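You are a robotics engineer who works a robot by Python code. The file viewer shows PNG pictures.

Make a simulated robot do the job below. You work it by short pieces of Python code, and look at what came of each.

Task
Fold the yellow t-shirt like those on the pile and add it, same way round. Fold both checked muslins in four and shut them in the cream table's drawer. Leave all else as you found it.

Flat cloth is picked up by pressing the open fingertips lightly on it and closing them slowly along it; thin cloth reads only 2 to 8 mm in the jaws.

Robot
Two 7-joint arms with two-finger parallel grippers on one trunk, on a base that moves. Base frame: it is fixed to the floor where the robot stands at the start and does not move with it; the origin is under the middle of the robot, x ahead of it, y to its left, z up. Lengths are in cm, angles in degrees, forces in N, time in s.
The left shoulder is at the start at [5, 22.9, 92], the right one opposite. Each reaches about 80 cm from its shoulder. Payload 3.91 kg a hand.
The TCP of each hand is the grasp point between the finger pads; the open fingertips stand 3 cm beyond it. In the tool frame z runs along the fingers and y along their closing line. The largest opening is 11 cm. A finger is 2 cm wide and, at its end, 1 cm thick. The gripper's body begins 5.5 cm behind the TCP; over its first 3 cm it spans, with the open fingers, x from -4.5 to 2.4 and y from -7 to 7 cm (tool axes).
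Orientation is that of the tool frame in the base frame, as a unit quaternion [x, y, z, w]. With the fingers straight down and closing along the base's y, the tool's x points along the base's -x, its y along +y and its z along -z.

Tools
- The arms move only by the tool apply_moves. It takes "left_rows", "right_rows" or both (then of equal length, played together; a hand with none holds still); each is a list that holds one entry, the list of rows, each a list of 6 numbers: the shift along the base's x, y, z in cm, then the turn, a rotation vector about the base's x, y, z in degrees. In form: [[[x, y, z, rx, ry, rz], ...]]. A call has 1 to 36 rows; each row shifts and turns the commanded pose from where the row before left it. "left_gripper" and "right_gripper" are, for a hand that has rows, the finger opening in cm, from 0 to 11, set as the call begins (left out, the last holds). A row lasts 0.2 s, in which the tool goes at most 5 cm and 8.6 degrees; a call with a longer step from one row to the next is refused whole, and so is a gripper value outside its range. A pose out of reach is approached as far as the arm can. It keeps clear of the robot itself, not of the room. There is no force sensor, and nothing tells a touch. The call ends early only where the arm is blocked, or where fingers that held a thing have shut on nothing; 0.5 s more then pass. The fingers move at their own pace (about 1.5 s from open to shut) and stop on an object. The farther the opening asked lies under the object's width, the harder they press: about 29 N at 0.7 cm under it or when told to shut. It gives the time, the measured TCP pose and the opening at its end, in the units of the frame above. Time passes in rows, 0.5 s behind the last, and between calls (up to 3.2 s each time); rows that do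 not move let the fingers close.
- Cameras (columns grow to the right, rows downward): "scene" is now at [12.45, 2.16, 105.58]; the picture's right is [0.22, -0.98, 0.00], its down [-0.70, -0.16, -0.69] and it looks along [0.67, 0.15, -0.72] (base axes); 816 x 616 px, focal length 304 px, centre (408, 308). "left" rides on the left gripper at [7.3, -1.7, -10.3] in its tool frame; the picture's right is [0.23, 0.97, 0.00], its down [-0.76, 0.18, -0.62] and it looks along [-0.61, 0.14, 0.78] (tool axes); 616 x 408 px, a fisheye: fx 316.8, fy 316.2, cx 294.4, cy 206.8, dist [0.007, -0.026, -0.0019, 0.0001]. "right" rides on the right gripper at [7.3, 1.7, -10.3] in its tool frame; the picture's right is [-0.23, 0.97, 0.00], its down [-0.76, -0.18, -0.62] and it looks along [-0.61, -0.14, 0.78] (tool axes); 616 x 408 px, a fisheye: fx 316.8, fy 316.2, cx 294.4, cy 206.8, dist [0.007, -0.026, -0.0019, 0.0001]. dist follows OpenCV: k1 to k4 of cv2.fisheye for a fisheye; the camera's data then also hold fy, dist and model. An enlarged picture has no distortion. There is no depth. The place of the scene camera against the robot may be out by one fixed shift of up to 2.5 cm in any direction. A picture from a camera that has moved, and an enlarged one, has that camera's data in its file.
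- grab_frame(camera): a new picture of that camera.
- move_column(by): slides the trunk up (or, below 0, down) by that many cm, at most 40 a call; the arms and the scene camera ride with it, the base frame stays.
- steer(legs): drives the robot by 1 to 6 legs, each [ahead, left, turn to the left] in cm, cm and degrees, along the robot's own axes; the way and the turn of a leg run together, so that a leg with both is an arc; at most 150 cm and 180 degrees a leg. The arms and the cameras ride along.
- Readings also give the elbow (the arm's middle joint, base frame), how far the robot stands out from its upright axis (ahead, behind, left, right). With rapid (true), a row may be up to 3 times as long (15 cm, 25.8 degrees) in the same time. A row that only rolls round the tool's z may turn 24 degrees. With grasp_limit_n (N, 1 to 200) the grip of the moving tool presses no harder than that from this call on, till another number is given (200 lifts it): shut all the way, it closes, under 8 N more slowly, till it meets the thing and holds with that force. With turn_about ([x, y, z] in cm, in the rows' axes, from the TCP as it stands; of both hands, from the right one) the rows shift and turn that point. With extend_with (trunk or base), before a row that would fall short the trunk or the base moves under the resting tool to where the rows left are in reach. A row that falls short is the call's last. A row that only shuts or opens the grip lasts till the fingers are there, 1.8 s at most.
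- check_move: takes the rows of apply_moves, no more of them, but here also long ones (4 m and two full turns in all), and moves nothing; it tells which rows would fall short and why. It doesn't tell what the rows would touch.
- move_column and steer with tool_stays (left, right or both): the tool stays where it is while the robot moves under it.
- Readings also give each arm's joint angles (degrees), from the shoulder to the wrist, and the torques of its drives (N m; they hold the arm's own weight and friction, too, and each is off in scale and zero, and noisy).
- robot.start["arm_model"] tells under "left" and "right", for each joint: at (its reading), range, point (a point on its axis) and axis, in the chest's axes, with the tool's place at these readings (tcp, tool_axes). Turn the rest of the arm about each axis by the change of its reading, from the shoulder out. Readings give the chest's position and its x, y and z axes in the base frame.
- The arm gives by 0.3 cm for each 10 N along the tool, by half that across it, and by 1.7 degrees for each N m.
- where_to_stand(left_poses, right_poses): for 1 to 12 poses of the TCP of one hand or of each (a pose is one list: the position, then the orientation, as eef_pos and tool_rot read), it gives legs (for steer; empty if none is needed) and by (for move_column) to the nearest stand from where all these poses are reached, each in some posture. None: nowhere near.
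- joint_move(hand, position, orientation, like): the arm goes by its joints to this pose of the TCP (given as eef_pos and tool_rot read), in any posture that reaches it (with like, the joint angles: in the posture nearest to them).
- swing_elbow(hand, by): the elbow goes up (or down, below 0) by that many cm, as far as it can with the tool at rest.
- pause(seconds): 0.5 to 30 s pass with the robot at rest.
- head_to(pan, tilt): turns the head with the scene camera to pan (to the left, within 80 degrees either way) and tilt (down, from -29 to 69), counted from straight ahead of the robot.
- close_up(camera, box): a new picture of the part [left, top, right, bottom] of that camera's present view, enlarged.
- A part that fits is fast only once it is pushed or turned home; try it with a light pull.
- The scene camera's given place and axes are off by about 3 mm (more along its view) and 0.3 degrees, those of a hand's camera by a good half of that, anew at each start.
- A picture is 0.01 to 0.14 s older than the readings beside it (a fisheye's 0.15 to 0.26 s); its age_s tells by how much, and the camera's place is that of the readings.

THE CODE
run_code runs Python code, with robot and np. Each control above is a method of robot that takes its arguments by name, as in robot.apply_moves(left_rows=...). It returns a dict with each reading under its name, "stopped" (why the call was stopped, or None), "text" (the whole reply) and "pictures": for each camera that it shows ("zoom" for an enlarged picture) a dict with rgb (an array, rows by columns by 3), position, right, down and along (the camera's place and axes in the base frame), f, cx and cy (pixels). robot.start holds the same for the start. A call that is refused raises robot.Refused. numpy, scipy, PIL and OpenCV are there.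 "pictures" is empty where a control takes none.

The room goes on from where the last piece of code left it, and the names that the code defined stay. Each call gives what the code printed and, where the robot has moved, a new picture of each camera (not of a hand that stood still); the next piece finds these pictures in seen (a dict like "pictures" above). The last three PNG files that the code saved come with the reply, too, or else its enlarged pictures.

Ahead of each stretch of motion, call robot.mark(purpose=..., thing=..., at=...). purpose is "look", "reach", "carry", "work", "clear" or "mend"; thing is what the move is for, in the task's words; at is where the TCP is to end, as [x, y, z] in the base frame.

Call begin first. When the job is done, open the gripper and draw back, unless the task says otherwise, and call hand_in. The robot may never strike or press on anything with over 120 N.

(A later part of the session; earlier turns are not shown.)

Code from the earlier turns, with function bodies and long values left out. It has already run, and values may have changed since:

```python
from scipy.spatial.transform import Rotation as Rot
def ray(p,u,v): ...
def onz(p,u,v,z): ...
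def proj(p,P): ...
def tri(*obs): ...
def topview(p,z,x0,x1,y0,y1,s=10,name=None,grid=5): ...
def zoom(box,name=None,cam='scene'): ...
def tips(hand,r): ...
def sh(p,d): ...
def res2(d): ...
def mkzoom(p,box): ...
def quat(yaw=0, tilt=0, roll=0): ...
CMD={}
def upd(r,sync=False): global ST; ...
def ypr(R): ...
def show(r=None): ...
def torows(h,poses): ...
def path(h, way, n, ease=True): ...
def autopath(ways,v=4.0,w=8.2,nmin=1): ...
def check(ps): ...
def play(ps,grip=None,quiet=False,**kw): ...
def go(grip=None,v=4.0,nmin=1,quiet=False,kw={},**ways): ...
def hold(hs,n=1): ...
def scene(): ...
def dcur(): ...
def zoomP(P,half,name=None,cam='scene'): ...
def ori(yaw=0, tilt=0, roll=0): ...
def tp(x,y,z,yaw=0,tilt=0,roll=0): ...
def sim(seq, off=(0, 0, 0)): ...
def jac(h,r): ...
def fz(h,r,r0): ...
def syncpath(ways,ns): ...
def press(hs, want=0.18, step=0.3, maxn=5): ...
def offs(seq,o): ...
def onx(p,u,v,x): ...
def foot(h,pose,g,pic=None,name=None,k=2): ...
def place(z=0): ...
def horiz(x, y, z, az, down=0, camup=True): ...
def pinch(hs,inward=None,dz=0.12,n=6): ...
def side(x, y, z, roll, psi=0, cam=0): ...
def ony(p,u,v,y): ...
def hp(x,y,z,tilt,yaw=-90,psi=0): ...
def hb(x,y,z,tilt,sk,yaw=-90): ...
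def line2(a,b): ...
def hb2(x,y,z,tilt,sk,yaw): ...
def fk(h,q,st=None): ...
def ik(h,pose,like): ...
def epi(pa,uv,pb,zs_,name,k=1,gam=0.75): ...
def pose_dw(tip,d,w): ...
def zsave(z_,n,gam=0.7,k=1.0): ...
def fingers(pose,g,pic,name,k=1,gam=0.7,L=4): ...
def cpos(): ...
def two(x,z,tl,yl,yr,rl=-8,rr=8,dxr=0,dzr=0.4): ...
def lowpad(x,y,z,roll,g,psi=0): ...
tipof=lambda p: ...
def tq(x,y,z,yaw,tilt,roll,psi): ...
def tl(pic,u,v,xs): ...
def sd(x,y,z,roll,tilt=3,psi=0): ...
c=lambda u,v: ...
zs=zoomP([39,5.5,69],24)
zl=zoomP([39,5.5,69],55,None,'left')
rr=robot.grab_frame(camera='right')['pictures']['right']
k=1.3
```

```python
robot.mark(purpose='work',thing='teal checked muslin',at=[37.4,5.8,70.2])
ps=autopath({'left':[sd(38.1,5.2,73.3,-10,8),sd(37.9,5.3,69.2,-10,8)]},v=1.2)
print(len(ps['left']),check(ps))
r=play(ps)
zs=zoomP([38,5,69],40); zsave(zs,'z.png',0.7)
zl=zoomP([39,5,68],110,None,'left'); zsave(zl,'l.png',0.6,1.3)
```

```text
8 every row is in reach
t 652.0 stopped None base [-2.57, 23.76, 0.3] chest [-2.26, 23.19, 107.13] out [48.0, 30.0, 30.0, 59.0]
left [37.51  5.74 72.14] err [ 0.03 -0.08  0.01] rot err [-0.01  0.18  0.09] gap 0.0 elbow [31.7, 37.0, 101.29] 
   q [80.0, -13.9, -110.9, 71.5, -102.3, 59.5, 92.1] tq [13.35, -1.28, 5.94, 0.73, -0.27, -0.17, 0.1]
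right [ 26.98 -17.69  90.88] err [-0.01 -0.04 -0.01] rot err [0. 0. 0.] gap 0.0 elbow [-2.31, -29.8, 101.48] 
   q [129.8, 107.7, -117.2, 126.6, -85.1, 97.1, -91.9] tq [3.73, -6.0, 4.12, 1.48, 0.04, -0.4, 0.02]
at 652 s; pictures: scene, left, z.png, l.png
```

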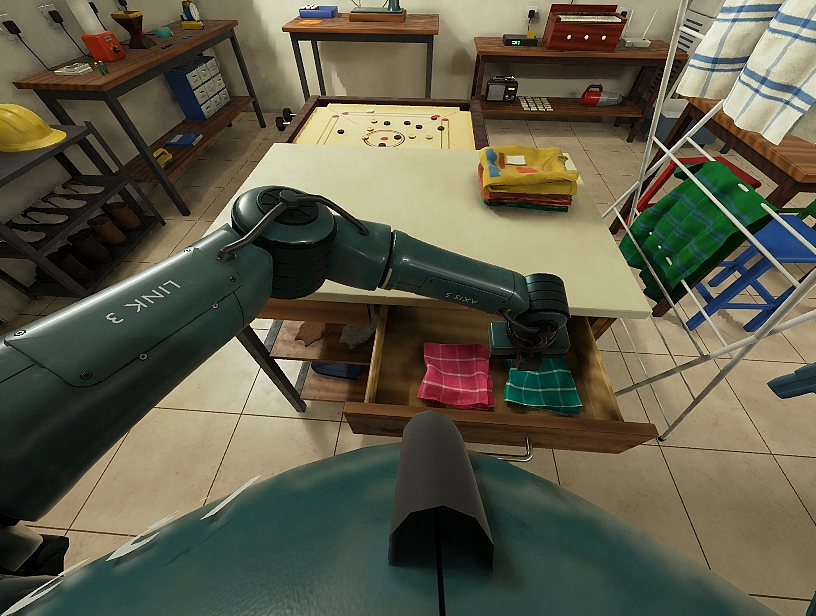

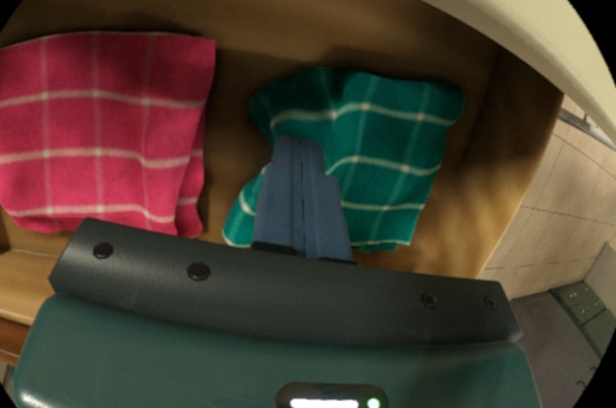

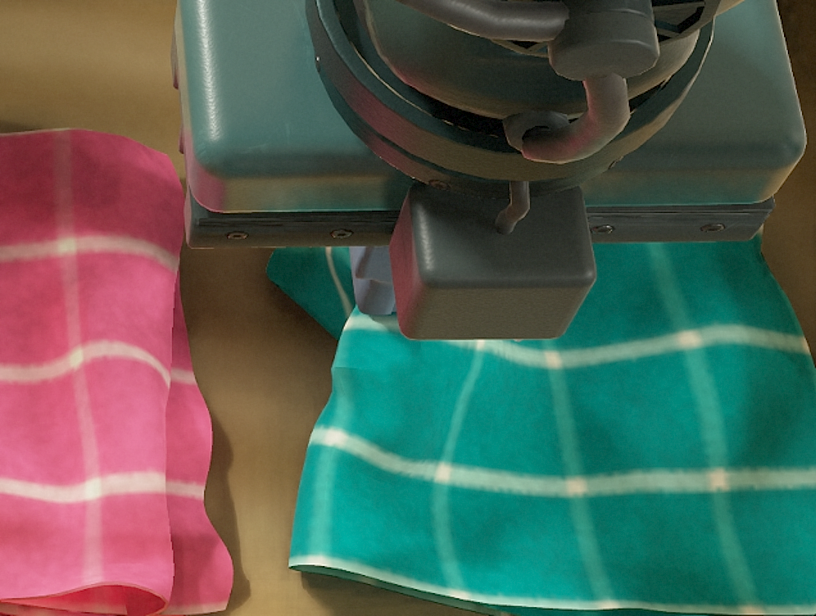

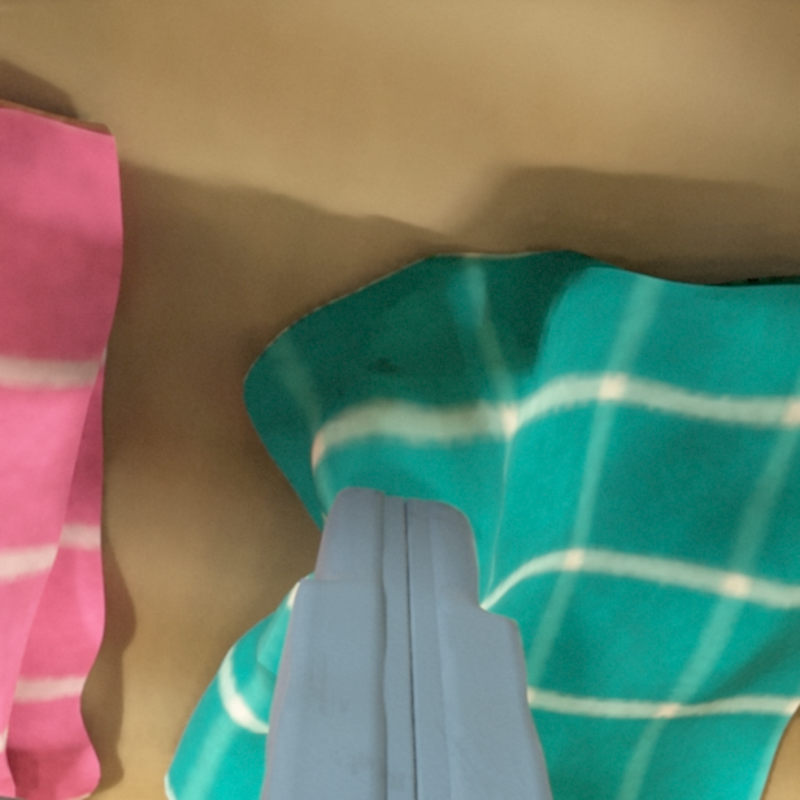

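```python
print(tri((zs,267,270),(zl,245/k,385/k)))
for b in [(245,385),(290,325),(430,257),(570,252),(600,268),(318,447),(511,417),(613,387),(572,560)]:
    print(b,[np.round(onz(zl,b[0]/k,b[1]/k,zz),1) for zz in (67,68,69,70)])
for a in [(290,565),(330,437),(443,473),(554,359),(575,485)]:
    print(a,[np.round(onz(zs,*a,zz),1) for zz in (67,68,69)])
```

```text
(array([39.63,  7.78, 67.51]), [0.24, 0.24])
(245, 385) [array([39.4,  7.5, 67. ]), array([39.7,  7.6, 68. ]), array([39.9,  7.7, 69. ]), array([40.2,  7.8, 70. ])]
(290, 325) [array([40.5,  6.9, 67. ]), array([40.7,  7.1, 68. ]), array([40.8,  7.2, 69. ]), array([41. ,  7.4, 70. ])]
(430, 257) [array([41.9,  5. , 67. ]), array([42. ,  5.2, 68. ]), array([42.1,  5.5, 69. ]), array([42.1,  5.8, 70. ])]
(570, 252) [array([42.4,  2.7, 67. ]), array([42.5,  3.1, 68. ]), array([42.5,  3.6, 69. ]), array([42.6,  4. , 70. ])]
(600, 268) [array([42.3,  2.1, 67. ]), array([42.4,  2.6, 68. ]), array([42.4,  3. , 69. ]), array([42.5,  3.5, 70. ])]
(318, 447) [array([38.6,  6.1, 67. ]), array([38.9,  6.3, 68. ]), array([39.2,  6.5, 69. ]), array([39.5,  6.7, 70. ])]
(511, 417) [array([39.7,  2.9, 67. ]), array([40. ,  3.3, 68. ]), array([40.2,  3.7, 69. ]), array([40.4,  4.1, 70. ])]
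(613, 387) [array([40.6,  1.2, 67. ]), array([40.7,  1.7, 68. ]), array([40.9,  2.2, 69. ]), array([41.1,  2.7, 70. ])]
(572, 560) [array([37.3,  0.8, 67. ]), array([37.7,  1.4, 68. ]), array([38.1,  1.9, 69. ]), array([38.4,  2.4, 70. ])]
(290, 565) [array([32.2,  8.2, 67. ]), array([31.8,  8.5, 68. ]), array([31.4,  8.8, 69. ])]
(330, 437) [array([35.5,  6.8, 67. ]), array([35. ,  7.2, 68. ]), array([34.6,  7.5, 69. ])]
(443, 473) [array([34.8,  4.3, 67. ]), array([34.3,  4.6, 68. ]), array([33.9,  5. , 69. ])]
(554, 359) [array([38. ,  1.1, 67. ]), array([37.5,  1.5, 68. ]), array([37. ,  1.9, 69. ])]
(575, 485) [array([34.7,  1.2, 67. ]), array([34.3,  1.6, 68. ]), array([33.8,  2. , 69. ])]
at 652 s; pictures: none, as the robot has not moved
```

```python
ps=autopath({'left':[sd(38.0,5.5,67.15,-10,8)]},v=0.6)
r=play(ps)
zs=zoomP([38,5,69],40); zsave(zs,'z.png',0.7)
zl=zoomP([39,5,68],120,None,'left'); zsave(zl,'l.png',0.6,1.3)
```

```text
t 653.5 stopped None base [-2.58, 23.76, 0.3] chest [-2.26, 23.19, 107.13] out [48.0, 30.0, 30.0, 59.0]
left [37.57  5.89 70.08] err [-0.01 -0.13  0.  ] rot err [-0.01  0.18  0.09] gap 0.0 elbow [31.41, 36.79, 100.01] 
   q [77.6, -14.4, -112.4, 69.2, -103.6, 57.8, 91.4] tq [12.51, -2.04, 5.74, 0.17, -0.13, -0.26, 0.03]
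right [ 26.98 -17.69  90.88] err [-0.01 -0.04 -0.01] rot err [0. 0. 0.] gap 0.0 elbow [-2.31, -29.8, 101.48] 
   q [129.8, 107.7, -117.2, 126.6, -85.1, 97.1, -91.9] tq [3.46, -5.99, 4.22, 1.95, 0.0, -0.4, 0.12]
at 653 s; pictures: scene, left, z.png, l.png
```

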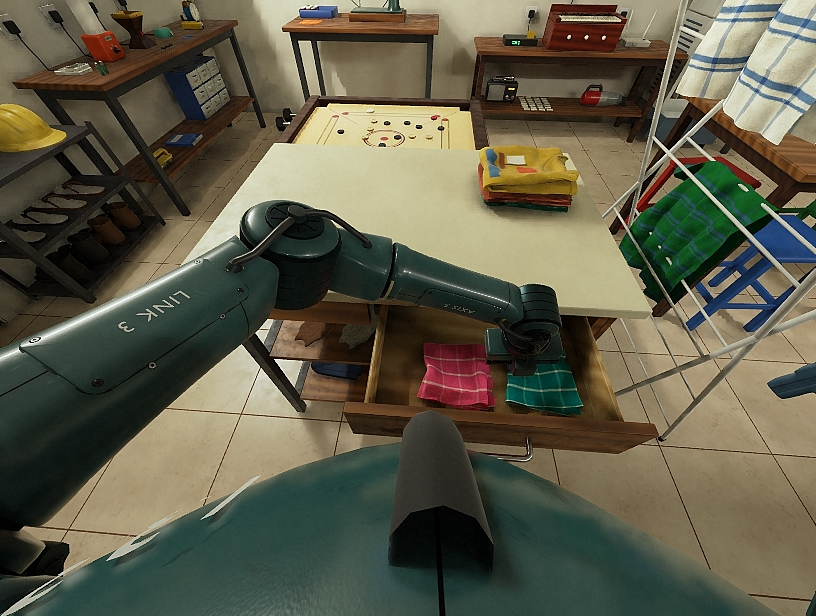

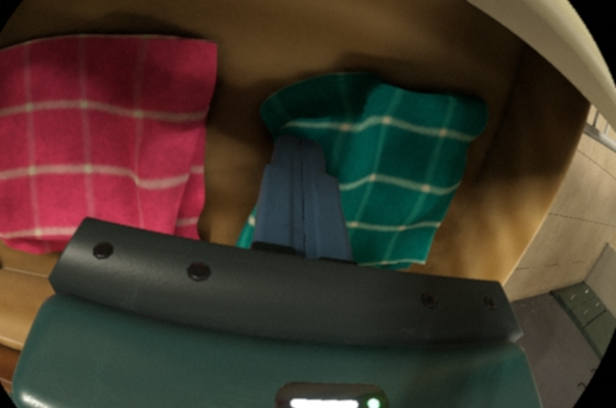

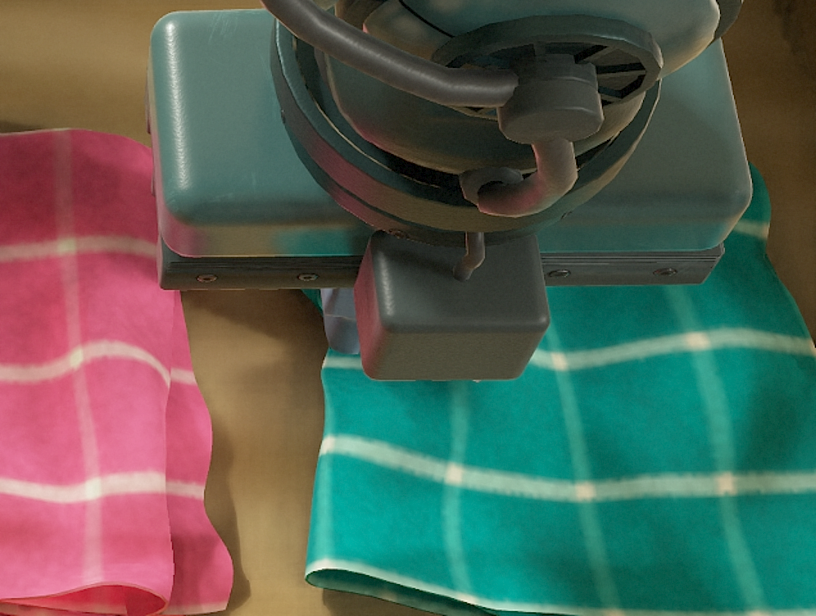

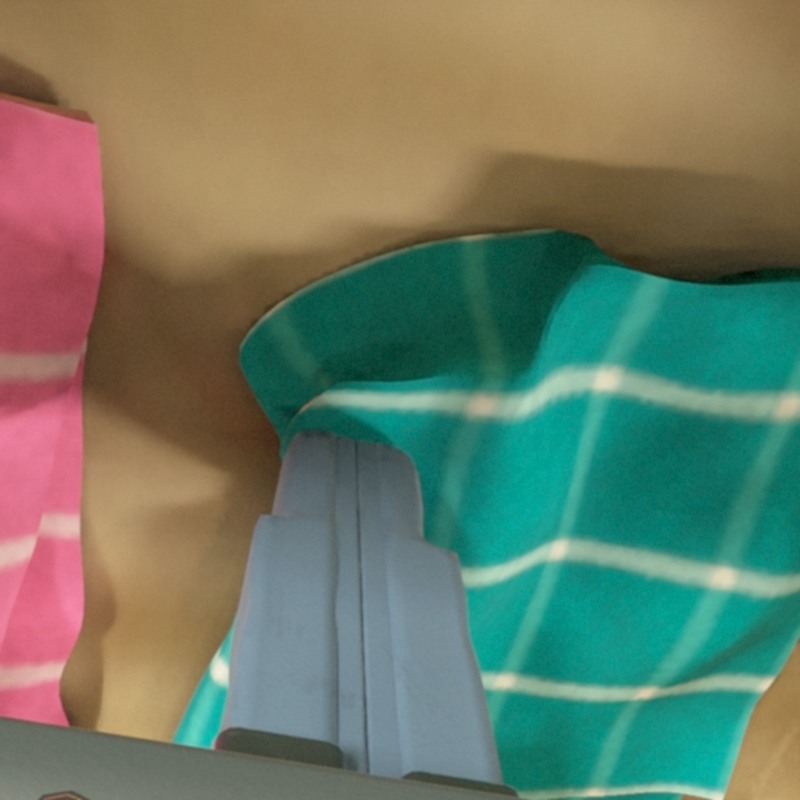

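```python
for b in [(240,350),(275,310),(470,238),(560,230),(600,265),(310,405),(482,405),(607,378),(560,549),(790,405)]:
    print(b,[np.round(onz(zl,b[0]/k,b[1]/k,zz),1) for zz in (67,68,69,70)])
print(tri((zs,557,360),(zl,560/k,549/k)),tri((zs,698,340),(zl,724/k,577/k)),tri((zs,586,491),(zl,506/k,680/k)),tri((zs,330,445),(zl,218/k,668/k)))
```

```text
(240, 350) [array([39.9,  7.4, 67. ]), array([40.2,  7.5, 68. ]), array([40.4,  7.7, 69. ]), array([40.7,  7.8, 70. ])]
(275, 310) [array([40.6,  7. , 67. ]), array([40.8,  7.1, 68. ]), array([41. ,  7.3, 69. ]), array([41.2,  7.5, 70. ])]
(470, 238) [array([42.2,  4.2, 67. ]), array([42.3,  4.6, 68. ]), array([42.4,  5. , 69. ]), array([42.4,  5.4, 70. ])]
(560, 230) [array([42.6,  2.8, 67. ]), array([42.7,  3.3, 68. ]), array([42.7,  3.8, 69. ]), array([42.8,  4.3, 70. ])]
(600, 265) [array([42.3,  1.9, 67. ]), array([42.3,  2.5, 68. ]), array([42.4,  3. , 69. ]), array([42.5,  3.6, 70. ])]
(310, 405) [array([39.3,  6.1, 67. ]), array([39.5,  6.3, 68. ]), array([39.8,  6.6, 69. ]), array([40.1,  6.8, 70. ])]
(482, 405) [array([39.7,  3.2, 67. ]), array([40. ,  3.6, 68. ]), array([40.3,  4.1, 69. ]), array([40.5,  4.5, 70. ])]
(607, 378) [array([40.6,  1.1, 67. ]), array([40.8,  1.7, 68. ]), array([41. ,  2.3, 69. ]), array([41.2,  2.9, 70. ])]
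(560, 549) [array([37.3,  0.7, 67. ]), array([37.7,  1.3, 68. ]), array([38.2,  1.9, 69. ]), array([38.6,  2.6, 70. ])]
(790, 405) [array([40.7, -2.8, 67. ]), array([40.9, -1.9, 68. ]), array([41.1, -1. , 69. ]), array([41.3, -0.1, 70. ])]
(array([37.62,  1.24, 67.75]), [0.09, 0.09]) (array([37.89, -1.74, 68.66]), [0.02, 0.02]) (array([34.44,  1.03, 67.38]), [0.08, 0.08]) (array([34.75,  7.12, 68.16]), [0.12, 0.12])
at 653 s; pictures: none, as the robot has not moved
```

```python
robot.mark(purpose='clear',thing='teal checked muslin',at=[36.9,5.5,77.9])
ps=autopath({'left':[sd(37.8,5.5,70,-10,8),sd(37.3,5.2,75,-10,8)]},v=2.0)
r=play(ps)
zs=zoomP([38,3,69],42); zsave(zs,'z.png',0.7)
zl=zoomP([38,3,68],110,None,'left'); zsave(zl,'l.png',0.6,1.3)
```

```text
t 654.9 stopped None base [-2.58, 23.76, 0.3] chest [-2.25, 23.19, 107.13] out [48.0, 30.0, 30.0, 59.0]
left [36.91  5.7  77.92] err [ 0.03 -0.02 -0.01] rot err [-0.13  0.18  0.08] gap 0.0 elbow [32.5, 37.92, 104.49] 
   q [86.1, -12.1, -106.0, 77.8, -99.3, 64.7, 94.1] tq [12.99, -0.49, 6.55, -0.19, -0.15, -0.1, 0.03]
right [ 26.98 -17.69  90.88] err [-0.01 -0.04 -0.01] rot err [0. 0. 0.] gap 0.0 elbow [-2.31, -29.8, 101.48] 
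   q [129.8, 107.7, -117.2, 126.6, -85.1, 97.1, -91.9] tq [3.66, -5.99, 4.28, 1.9, 0.0, -0.29, 0.08]
at 655 s; pictures: scene, left, z.png, l.png
```

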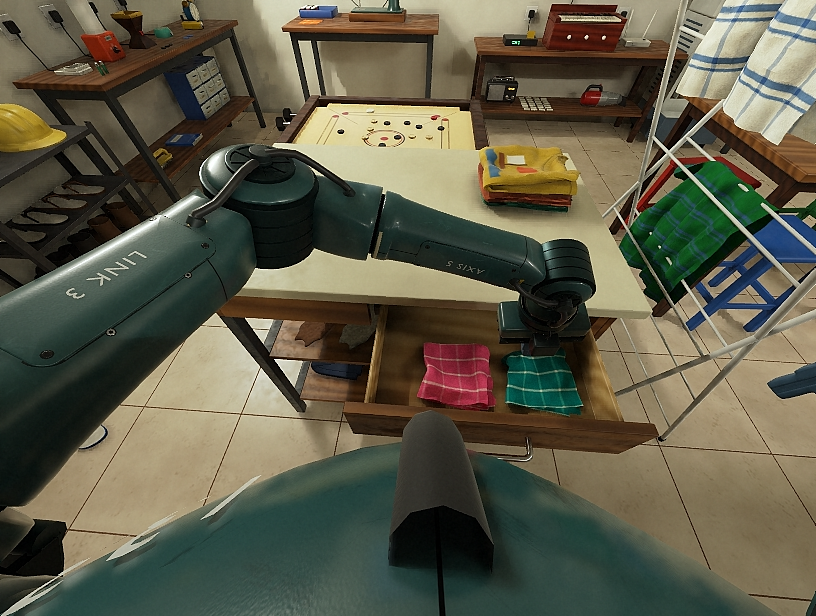

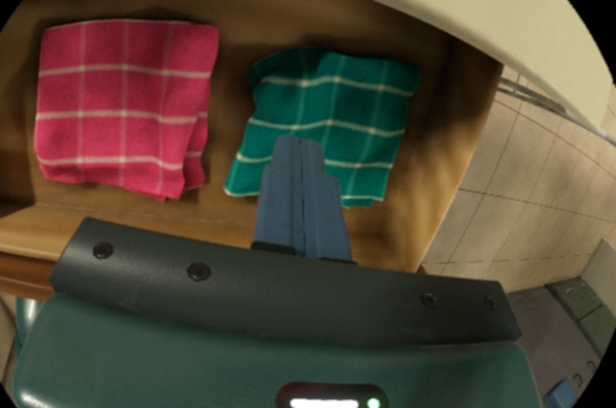

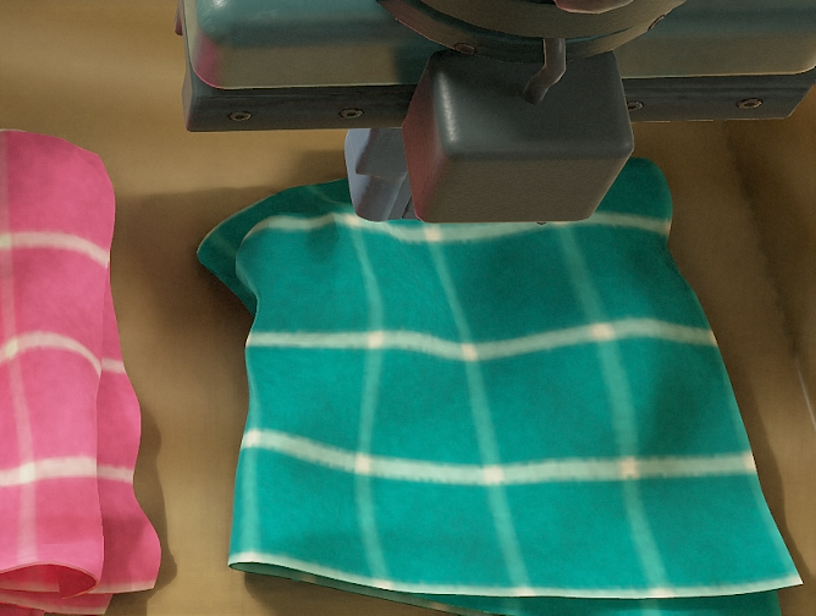

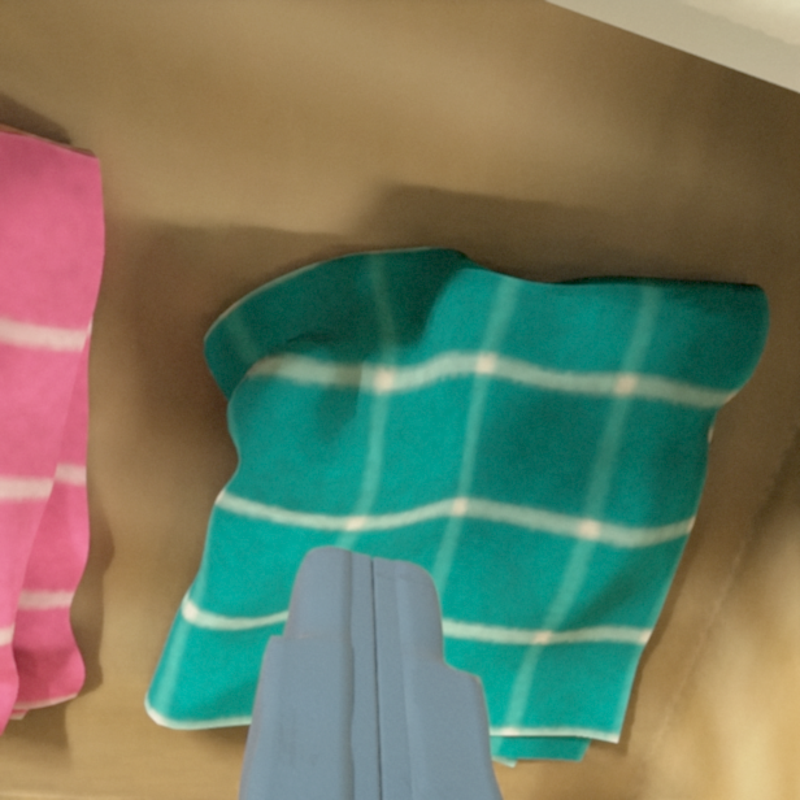

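```python
for nm,a,b in [('tip',(197,255),(205,345)),('r1a',(250,238),(255,373)),('r1a2',(290,220),(295,362)),('r1b',(345,219),(385,380)),('r1c',(432,233),(485,364)),('r1e',(668,227),(730,397)),
 ('r2a',(252,340),(225,502)),('r2b',(375,341),(355,523)),('r2c',(470,351),(459,507)),('r2d',(601,331),(591,529)),('r2e',(713,337),(692,526)),
 ('r3a',(254,438),(190,611)),('r3d',(628,466),(543,637)),('r3e',(754,461),(648,635)),
 ('ha',(240,560),(155,715)),('he',(802,583),(618,740))]:
    X,e=tri((zs,*a),(zl,b[0]/k,b[1]/k)); print(nm,X,e)
```

```text
tip [39.79  7.67 67.69] [0.27, 0.27]
r1a [39.64  6.71 69.06] [0.22, 0.22]
r1a2 [40.02  5.9  69.5 ] [0.08, 0.08]
r1b [40.1   4.31 69.64] [0.29, 0.29]
r1c [40.63  1.74 68.33] [0.17, 0.17]
r1e [41.12 -4.21 68.63] [0.08, 0.08]
r2a [36.91  6.88 68.75] [0.26, 0.26]
r2b [36.99  3.98 69.07] [0.2, 0.2]
r2c [37.46  1.25 68.01] [0.16, 0.16]
r2d [37.75 -1.68 69.06] [0.15, 0.15]
r2e [38.1  -4.71 68.47] [0.1, 0.1]
r3a [34.28  7.21 68.74] [0.21, 0.21]
r3d [34.58 -1.96 68.17] [0.15, 0.15]
r3e [34.99 -5.08 68.05] [0.09, 0.09]
ha [31.31  7.73 68.38] [0.3, 0.3]
he [31.87 -5.3  68.31] [0.12, 0.12]
at 655 s; pictures: none, as the robot has not moved
```

```python
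w1=[sd(40.3,5.0,71.5,-10,15),sd(40.5,5.1,67.35,-10,15)]
w2=[sd(40.2,4.6,71.3,-11,15),sd(39.4,-1.0,71.3,-17,14),sd(39.4,-1.2,67.35,-17,14)]
print(sim([{'left':p} for p in w1+w2]))
for p in (w1[1],w2[2]):
    M=p[1].as_matrix()
    print('cam',p[0]+M@np.array([7.3,-1.7,-10.3]),[np.round(p[0]+M@np.array([x,y,-5.5]),1) for x in(-4.5,2.4) for y in(-7,7)])
```

```text
every row is in reach
cam [44.11  9.33 81.57] [array([34. , 13.2, 73.1]), array([34. , -0.6, 75.5]), array([40.6, 13.5, 74.8]), array([40.6, -0.3, 77.3])]
cam [43.27  4.72 80.88] [array([33. ,  7.6, 72.1]), array([33. , -5.8, 76.2]), array([39.7,  8.1, 73.7]), array([39.7, -5.3, 77.8])]
at 655 s; pictures: scene
```

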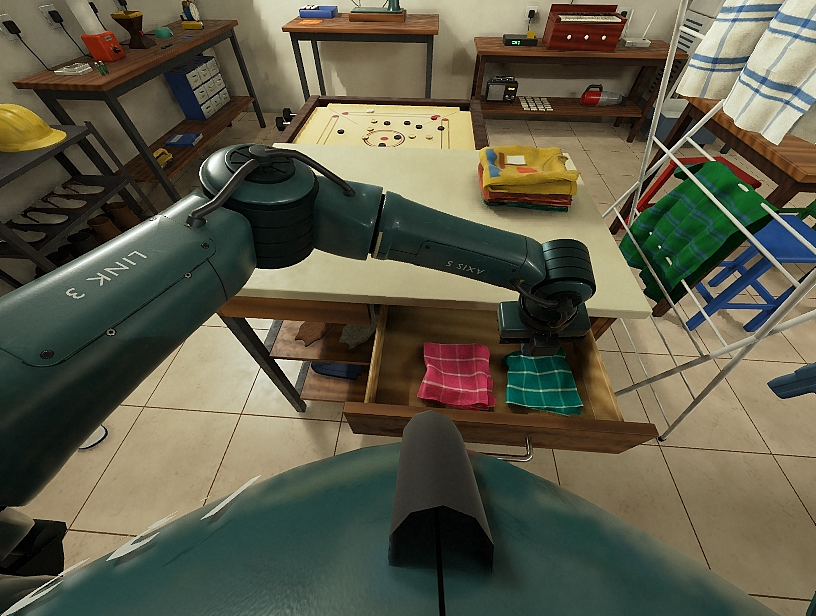

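```python
robot.mark(purpose='work',thing='teal checked muslin',at=[39.7,5.6,70.2])
ps=autopath({'left':[w1[0]]},v=2.0); r=play(ps,quiet=True) if False else None
pa=autopath({'left':[w1[0]]},v=2.0)['left']
old=CMD['left']; CMD['left']=w1[0]
pb=autopath({'left':[w1[1]]},v=0.9)['left']; CMD['left']=old
r=play({'left':pa+pb})
zl=zoomP([40,3,68],120,None,'left'); zsave(zl,'l.png',0.6,1.3)
```

```text
t 657.1 stopped None base [-2.57, 23.76, 0.3] chest [-2.25, 23.19, 107.13] out [49.0, 30.0, 30.0, 59.0]
left [39.75  5.54 70.17] err [ 0.03 -0.06 -0.03] rot err [0.14 0.25 0.18] gap 0.0 elbow [31.2, 36.0, 100.3] 
   q [78.2, -16.0, -114.3, 67.6, -110.0, 56.9, 96.0] tq [12.63, -2.02, 5.47, 0.14, -0.38, -0.21, 0.02]
right [ 26.98 -17.69  90.88] err [-0.01 -0.04 -0.01] rot err [0. 0. 0.] gap 0.0 elbow [-2.31, -29.8, 101.48] 
   q [129.8, 107.7, -117.2, 126.6, -85.1, 97.1, -91.9] tq [3.4, -5.91, 3.78, 1.95, -0.02, -0.4, 0.05]
at 657 s; pictures: scene, left, l.png
```

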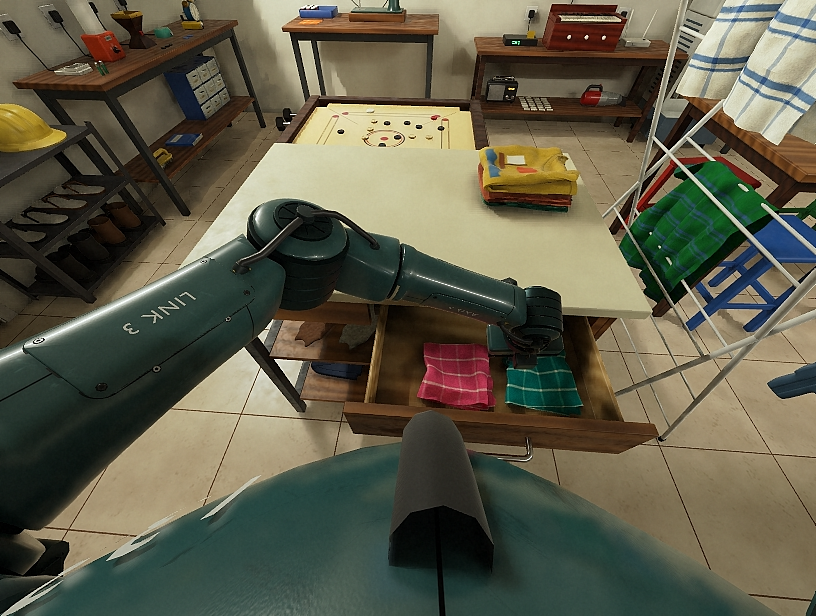

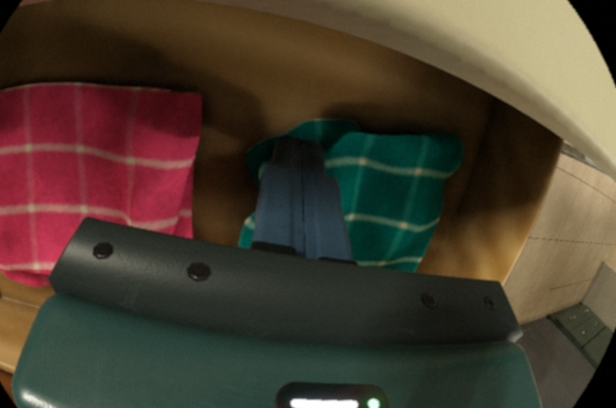

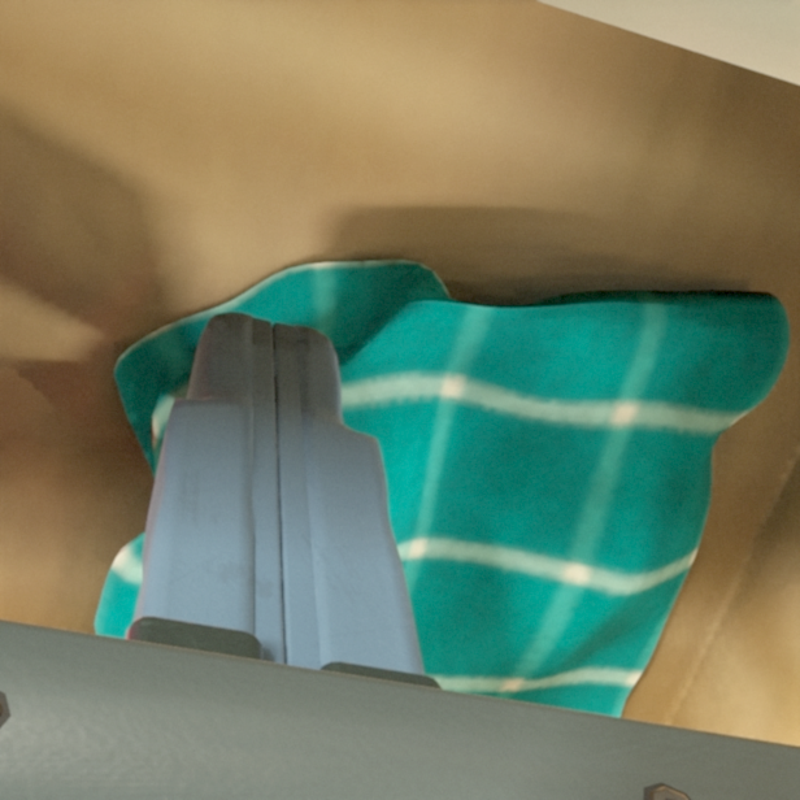

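```python
robot.mark(purpose='work',thing='teal checked muslin',at=[38.7,-0.3,70.2])
ps=autopath({'left':[sd(40.3,4.9,70.5,-10,15),sd(40.0,3.5,72,-12,15),sd(39.4,-1.0,72,-17,14)]},v=1.8)
r=play(ps)
zs=zoomP([38,3,69],42); zsave(zs,'z.png',0.7)
zl=zoomP([39,2,68],130,None,'left'); zsave(zl,'l.png',0.6,1.3)
```

```text
t 659.0 stopped None base [-2.57, 23.76, 0.3] chest [-2.25, 23.19, 107.13] out [48.0, 30.0, 30.0, 59.0]
left [38.66 -0.2  74.83] err [-0.01 -0.05  0.05] rot err [ 0.2  -0.16  0.05] gap 0.0 elbow [30.48, 33.51, 101.89] 
   q [80.7, -20.9, -109.5, 64.7, -107.4, 55.3, 96.4] tq [13.38, -1.03, 5.46, 0.39, -0.43, -0.29, 0.11]
right [ 26.98 -17.69  90.88] err [-0.01 -0.04 -0.01] rot err [0. 0. 0.] gap 0.0 elbow [-2.31, -29.8, 101.48] 
   q [129.8, 107.7, -117.2, 126.6, -85.1, 97.1, -91.9] tq [3.37, -5.82, 3.74, 1.48, -0.01, -0.4, 0.0]
at 659 s; pictures: scene, left, z.png, l.png
```

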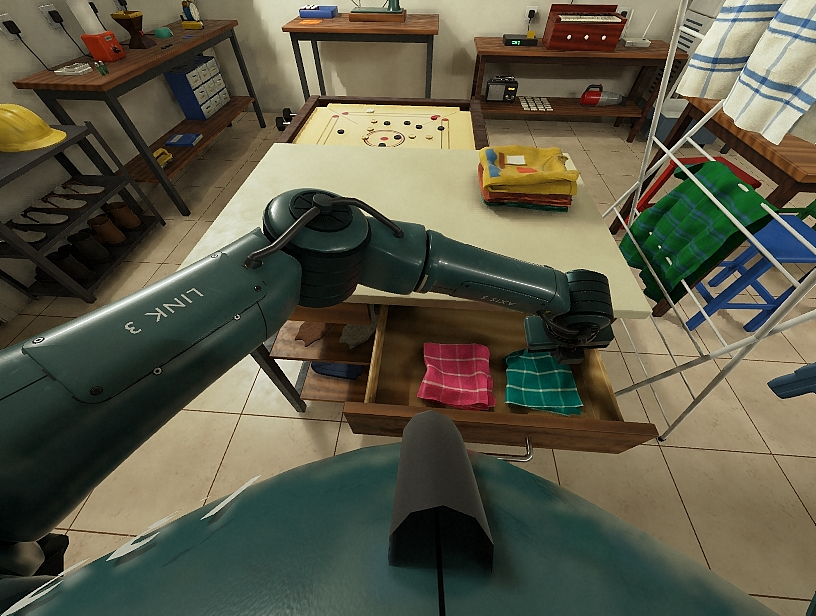

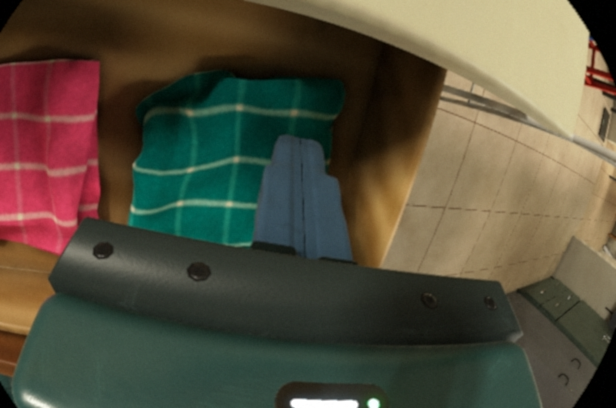

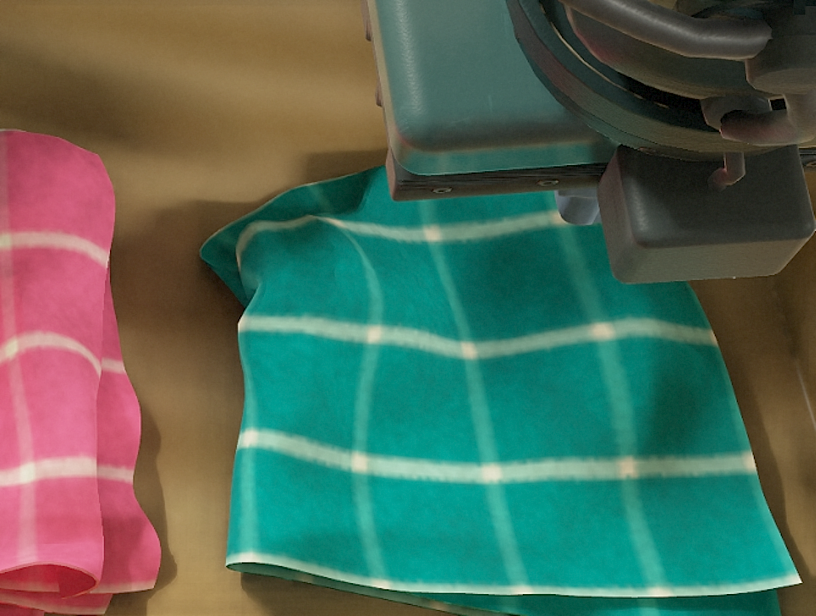

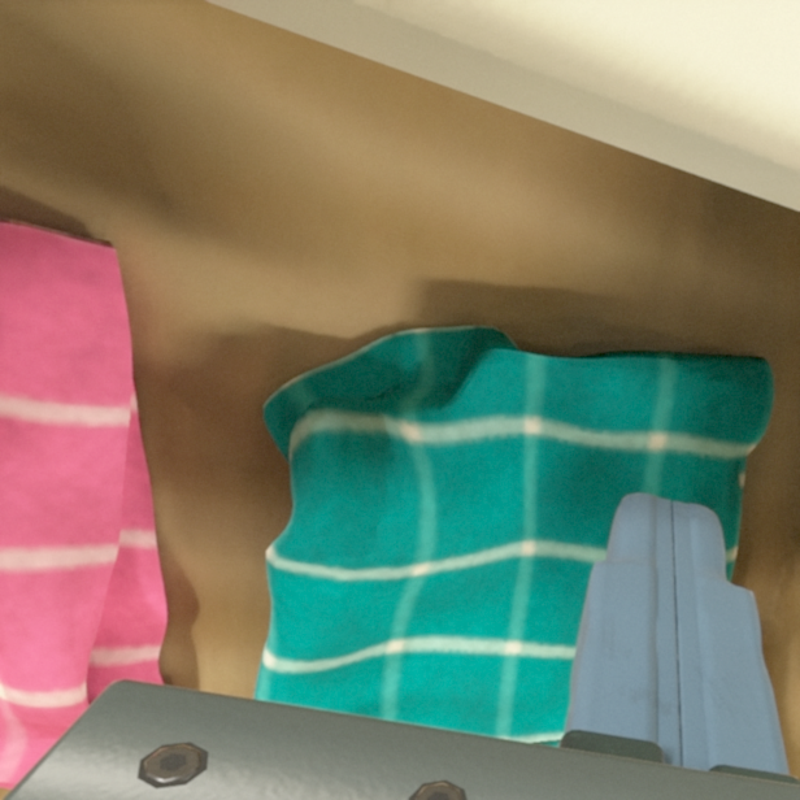

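```python
for nm,a,b in [('tip',(200,255),(263,410)),('r1a',(245,240),(297,437)),('r1a2',(285,224),(340,420)),('r1b',(335,220),(412,432)),('r1c',(432,233),(533,425)),
 ('r2a',(245,323),(274,557)),('r2b',(374,333),(418,570)),('r2c',(469,350),(528,548)),
 ('r3a',(250,438),(270,660)),('r3b',(360,462),(396,647)),('r3c',(492,472),(512,649)),('r0b',(312,184),(422,330))]:
    X,e=tri((zs,*a),(zl,b[0]/k,b[1]/k)); print(nm,X,e)
```

```text
tip [39.98  7.34 67.09] [0.41, 0.41]
r1a [39.77  6.53 68.47] [0.4, 0.4]
r1a2 [40.26  5.6  68.69] [0.28, 0.28]
r1b [40.33  4.26 68.93] [0.39, 0.39]
r1c [40.75  1.44 67.99] [0.34, 0.34]
r2a [37.15  6.94 68.91] [0.42, 0.42]
r2b [37.14  3.84 69.04] [0.33, 0.33]
r2c [37.56  1.02 67.78] [0.31, 0.31]
r3a [34.3   7.06 68.44] [0.4, 0.4]
r3b [34.35  4.14 67.54] [0.37, 0.37]
r3c [34.41  0.96 67.5 ] [0.3, 0.3]
r0b [42.34  4.12 67.28] [0.38, 0.38]
at 659 s; pictures: none, as the robot has not moved
```

```python
def pushR(t,sk): return Rot.from_euler('y',-t,degrees=True)*ori(180,0,-sk)
def pt(x,y,z,t,sk):
    R=pushR(t,sk);return (np.array([x,y,z],float)-3*R.as_matrix()[:,2],R)
def push(bx,t,sk,y=11.5,bz=69.0,back=0,ext=1.7):
    R=pushR(t,sk);M=R.as_matrix();n=M[:,0];d=M[:,2]
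    T=np.array([bx-back,y,bz])-1.5*n+ext*d
    return (T-3*d,R)
print(pushR(15,20).as_matrix())
for sk in (10,20,28):
  for t0 in (8,15,22):
    seq=[sd(38,0.5,76,-17,14),pt(29,7,79.5,t0,sk),pt(21,11,79,t0,sk),push(22.5,t0,sk,back=1.8),push(22.5,t0,sk),push(30,t0+6,sk),push(38,30,sk),push(46.2,38,sk)]
    print(sk,t0,sim([{'left':p} for p in seq])[:420])
```

```text
[[ 0.97 -0.09  0.24]
 [-0.   -0.94 -0.34]
 [ 0.26  0.33 -0.91]]
10 8 every row is in reach
10 15 every row is in reach
10 22 left hand would fall short: row 3, 4 (row 3: the arm would meet the robot's body; short by 2.5 cm and 0.0 degrees; another posture of the arm reaches the last pose; with extend_with the robot looks for a place from which the rows are in reach)
20 8 every row is in reach
20 15 every row is in reach
20 22 left hand would fall short: row 3, 4 (row 3: the arm would meet the robot's body; short by 2.0 cm and 0.0 degrees; another posture of the arm reaches the last pose; with extend_with the robot looks for a place from which the rows are in reach)
28 8 every row is in reach
28 15 every row is in reach
28 22 left hand would fall short: row 3, 4 (row 3: the arm would meet the robot's body; short by 0.7 cm and 0.0 degrees; another posture of the arm reaches the last pose; with extend_with the robot looks for a place from which the rows are in reach)
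at 659 s; pictures: scene
```

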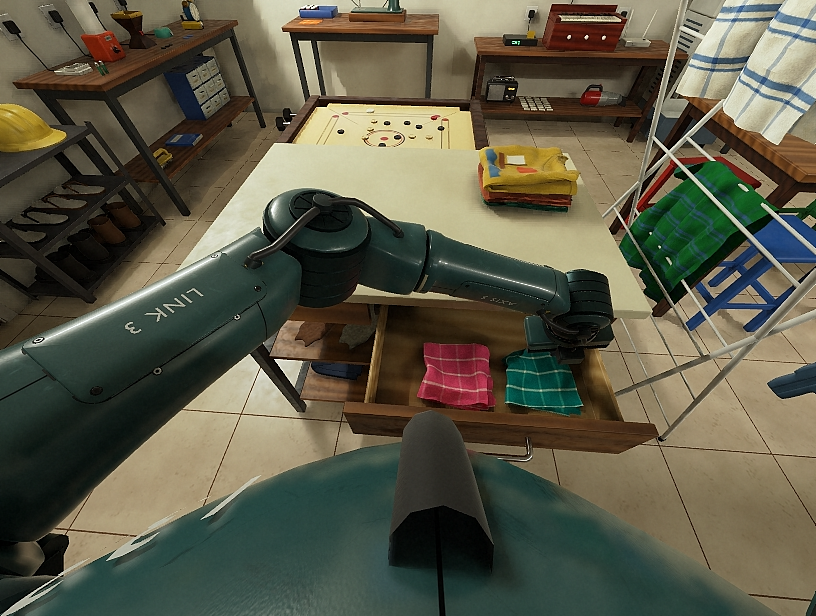

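```python
def chain(h,segs):
    old=CMD[h];out=[]
    for ways,v in segs:
        p=autopath({h:ways},v=v)[h];out+=p;CMD[h]=p[-1]
    CMD[h]=old
    return {h:out}
robot.mark(purpose='work',thing='teal checked muslin',at=[38.5,-0.4,70.2])
ps=chain('left',[([sd(39.2,-1.3,67.4,-17,14)],1.0)])
ps['left']+= [ps['left'][-1]]
r=play(ps,quiet=True)
robot.mark(purpose='reach',thing="cream table's drawer handle",at=[32,8,82])
ps=chain('left',[([sd(39.0,-1.0,71,-17,14),pt(37.5,2,77,12,17),pt(32.5,7,79.5,11,17)],3.0)])
print(check(ps))
r=play(ps)
zs=zoomP([37,9,69],62); zsave(zs,'z.png',0.75)
zl=zoomP([37,8,68],140,None,'left'); zsave(zl,'l.png',0.6,1.3)
```

```text
every row is in reach
t 662.9 stopped None base [-2.57, 23.76, 0.3] chest [-2.27, 23.21, 107.01] out [42.0, 30.0, 30.0, 59.0]
left [31.96  7.81 82.32] err [ 0.01 -0.07  0.  ] rot err [-0.12 -0.12  0.14] gap 0.0 elbow [33.4, 42.49, 105.72] 
   q [88.3, -3.3, -101.0, 100.1, -109.4, 65.9, 106.8] tq [11.69, -0.52, 7.02, 0.31, -0.23, -0.23, 0.02]
right [ 26.98 -17.69  90.88] err [-0.01 -0.04 -0.01] rot err [0. 0. 0.] gap 0.0 elbow [-2.3, -29.8, 101.39] 
   q [129.9, 107.6, -117.0, 126.5, -85.0, 97.2, -91.8] tq [3.5, -6.32, 3.98, 1.98, 0.03, -0.35, 0.11]
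at 663 s; pictures: scene, left, z.png, l.png
```

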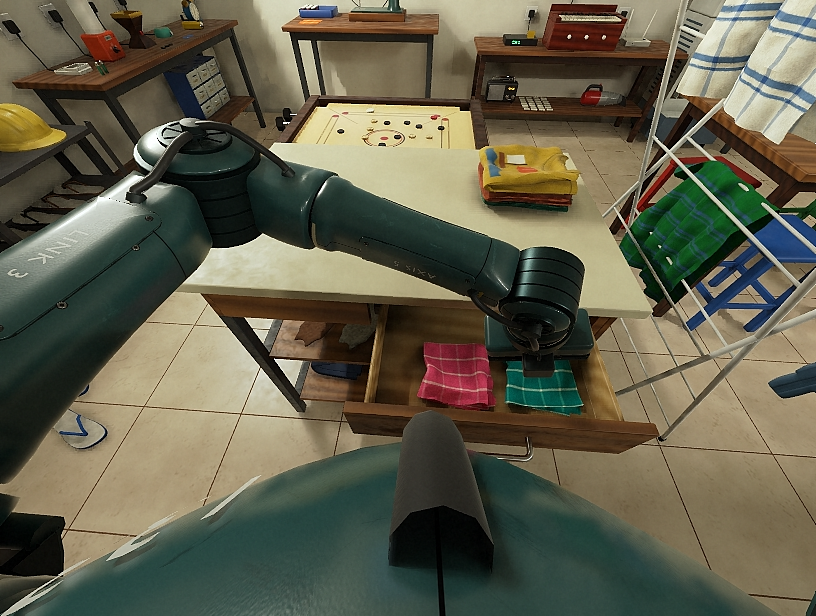

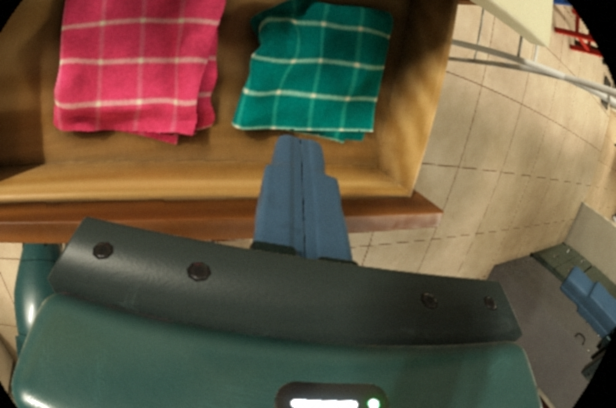

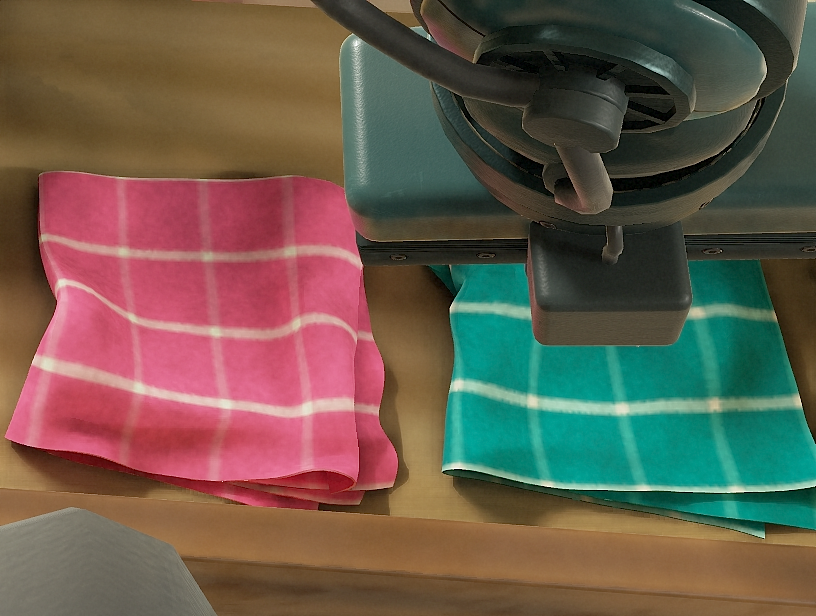

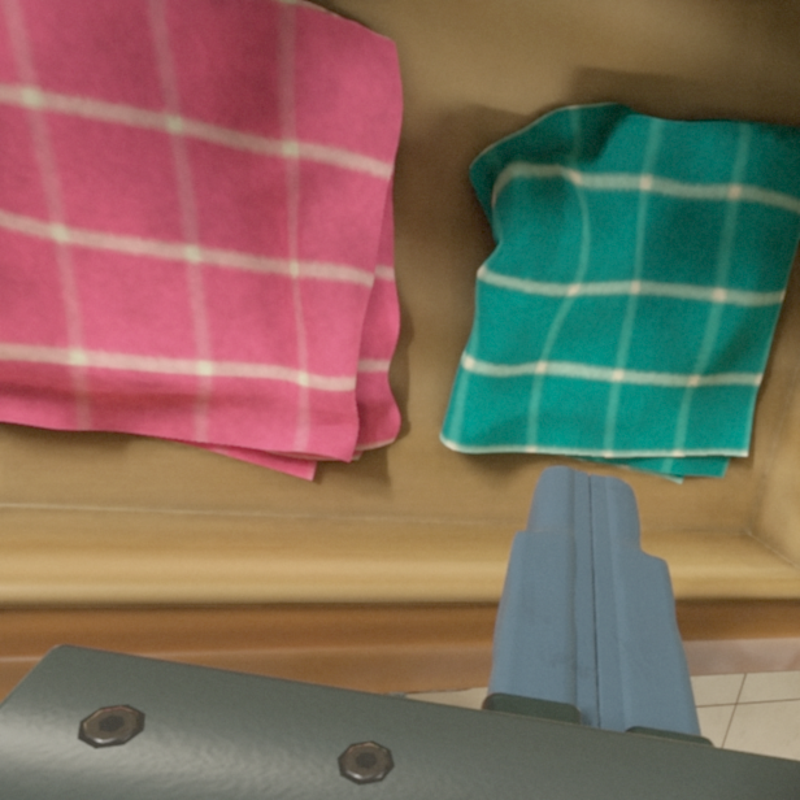

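```python
robot.mark(purpose='reach',thing="cream table's drawer handle",at=[19.5,12,70.2])
ps=chain('left',[([pt(25,10,79.5,10,17),pt(21.2,11.2,77.5,10,17),pt(19.9,11.3,72.5,10,17)],3.0)])
print(len(ps['left']),check(ps))
r=play(ps)
zs=zoomP([22.5,8,69],40); zsave(zs,'z.png',0.75)
l=robot.grab_frame(camera='left')['pictures']['left']; zsave(l,'l.png',0.7,1.6)
```

```text
8 every row is in reach
t 664.9 stopped None base [-2.57, 23.76, 0.3] chest [-2.27, 23.2, 107.01] out [42.0, 30.0, 30.0, 59.0]
left [19.31 12.11 75.28] err [-0.09 -0.07 -0.05] rot err [0.27 0.02 0.01] gap 0.0 elbow [32.8, 41.2, 101.49] 
   q [81.1, -6.0, -113.3, 118.8, -128.5, 69.2, 133.3] tq [9.67, -0.89, 6.13, 2.12, -0.44, -0.02, 0.08]
right [ 26.98 -17.7   90.88] err [-0.01 -0.05 -0.01] rot err [0. 0. 0.] gap 0.0 elbow [-2.3, -29.8, 101.39] 
   q [129.9, 107.6, -117.0, 126.5, -85.0, 97.2, -91.8] tq [3.75, -6.45, 4.53, 1.42, 0.03, -0.36, 0.02]
at 665 s; pictures: scene, left, z.png, l.png
```

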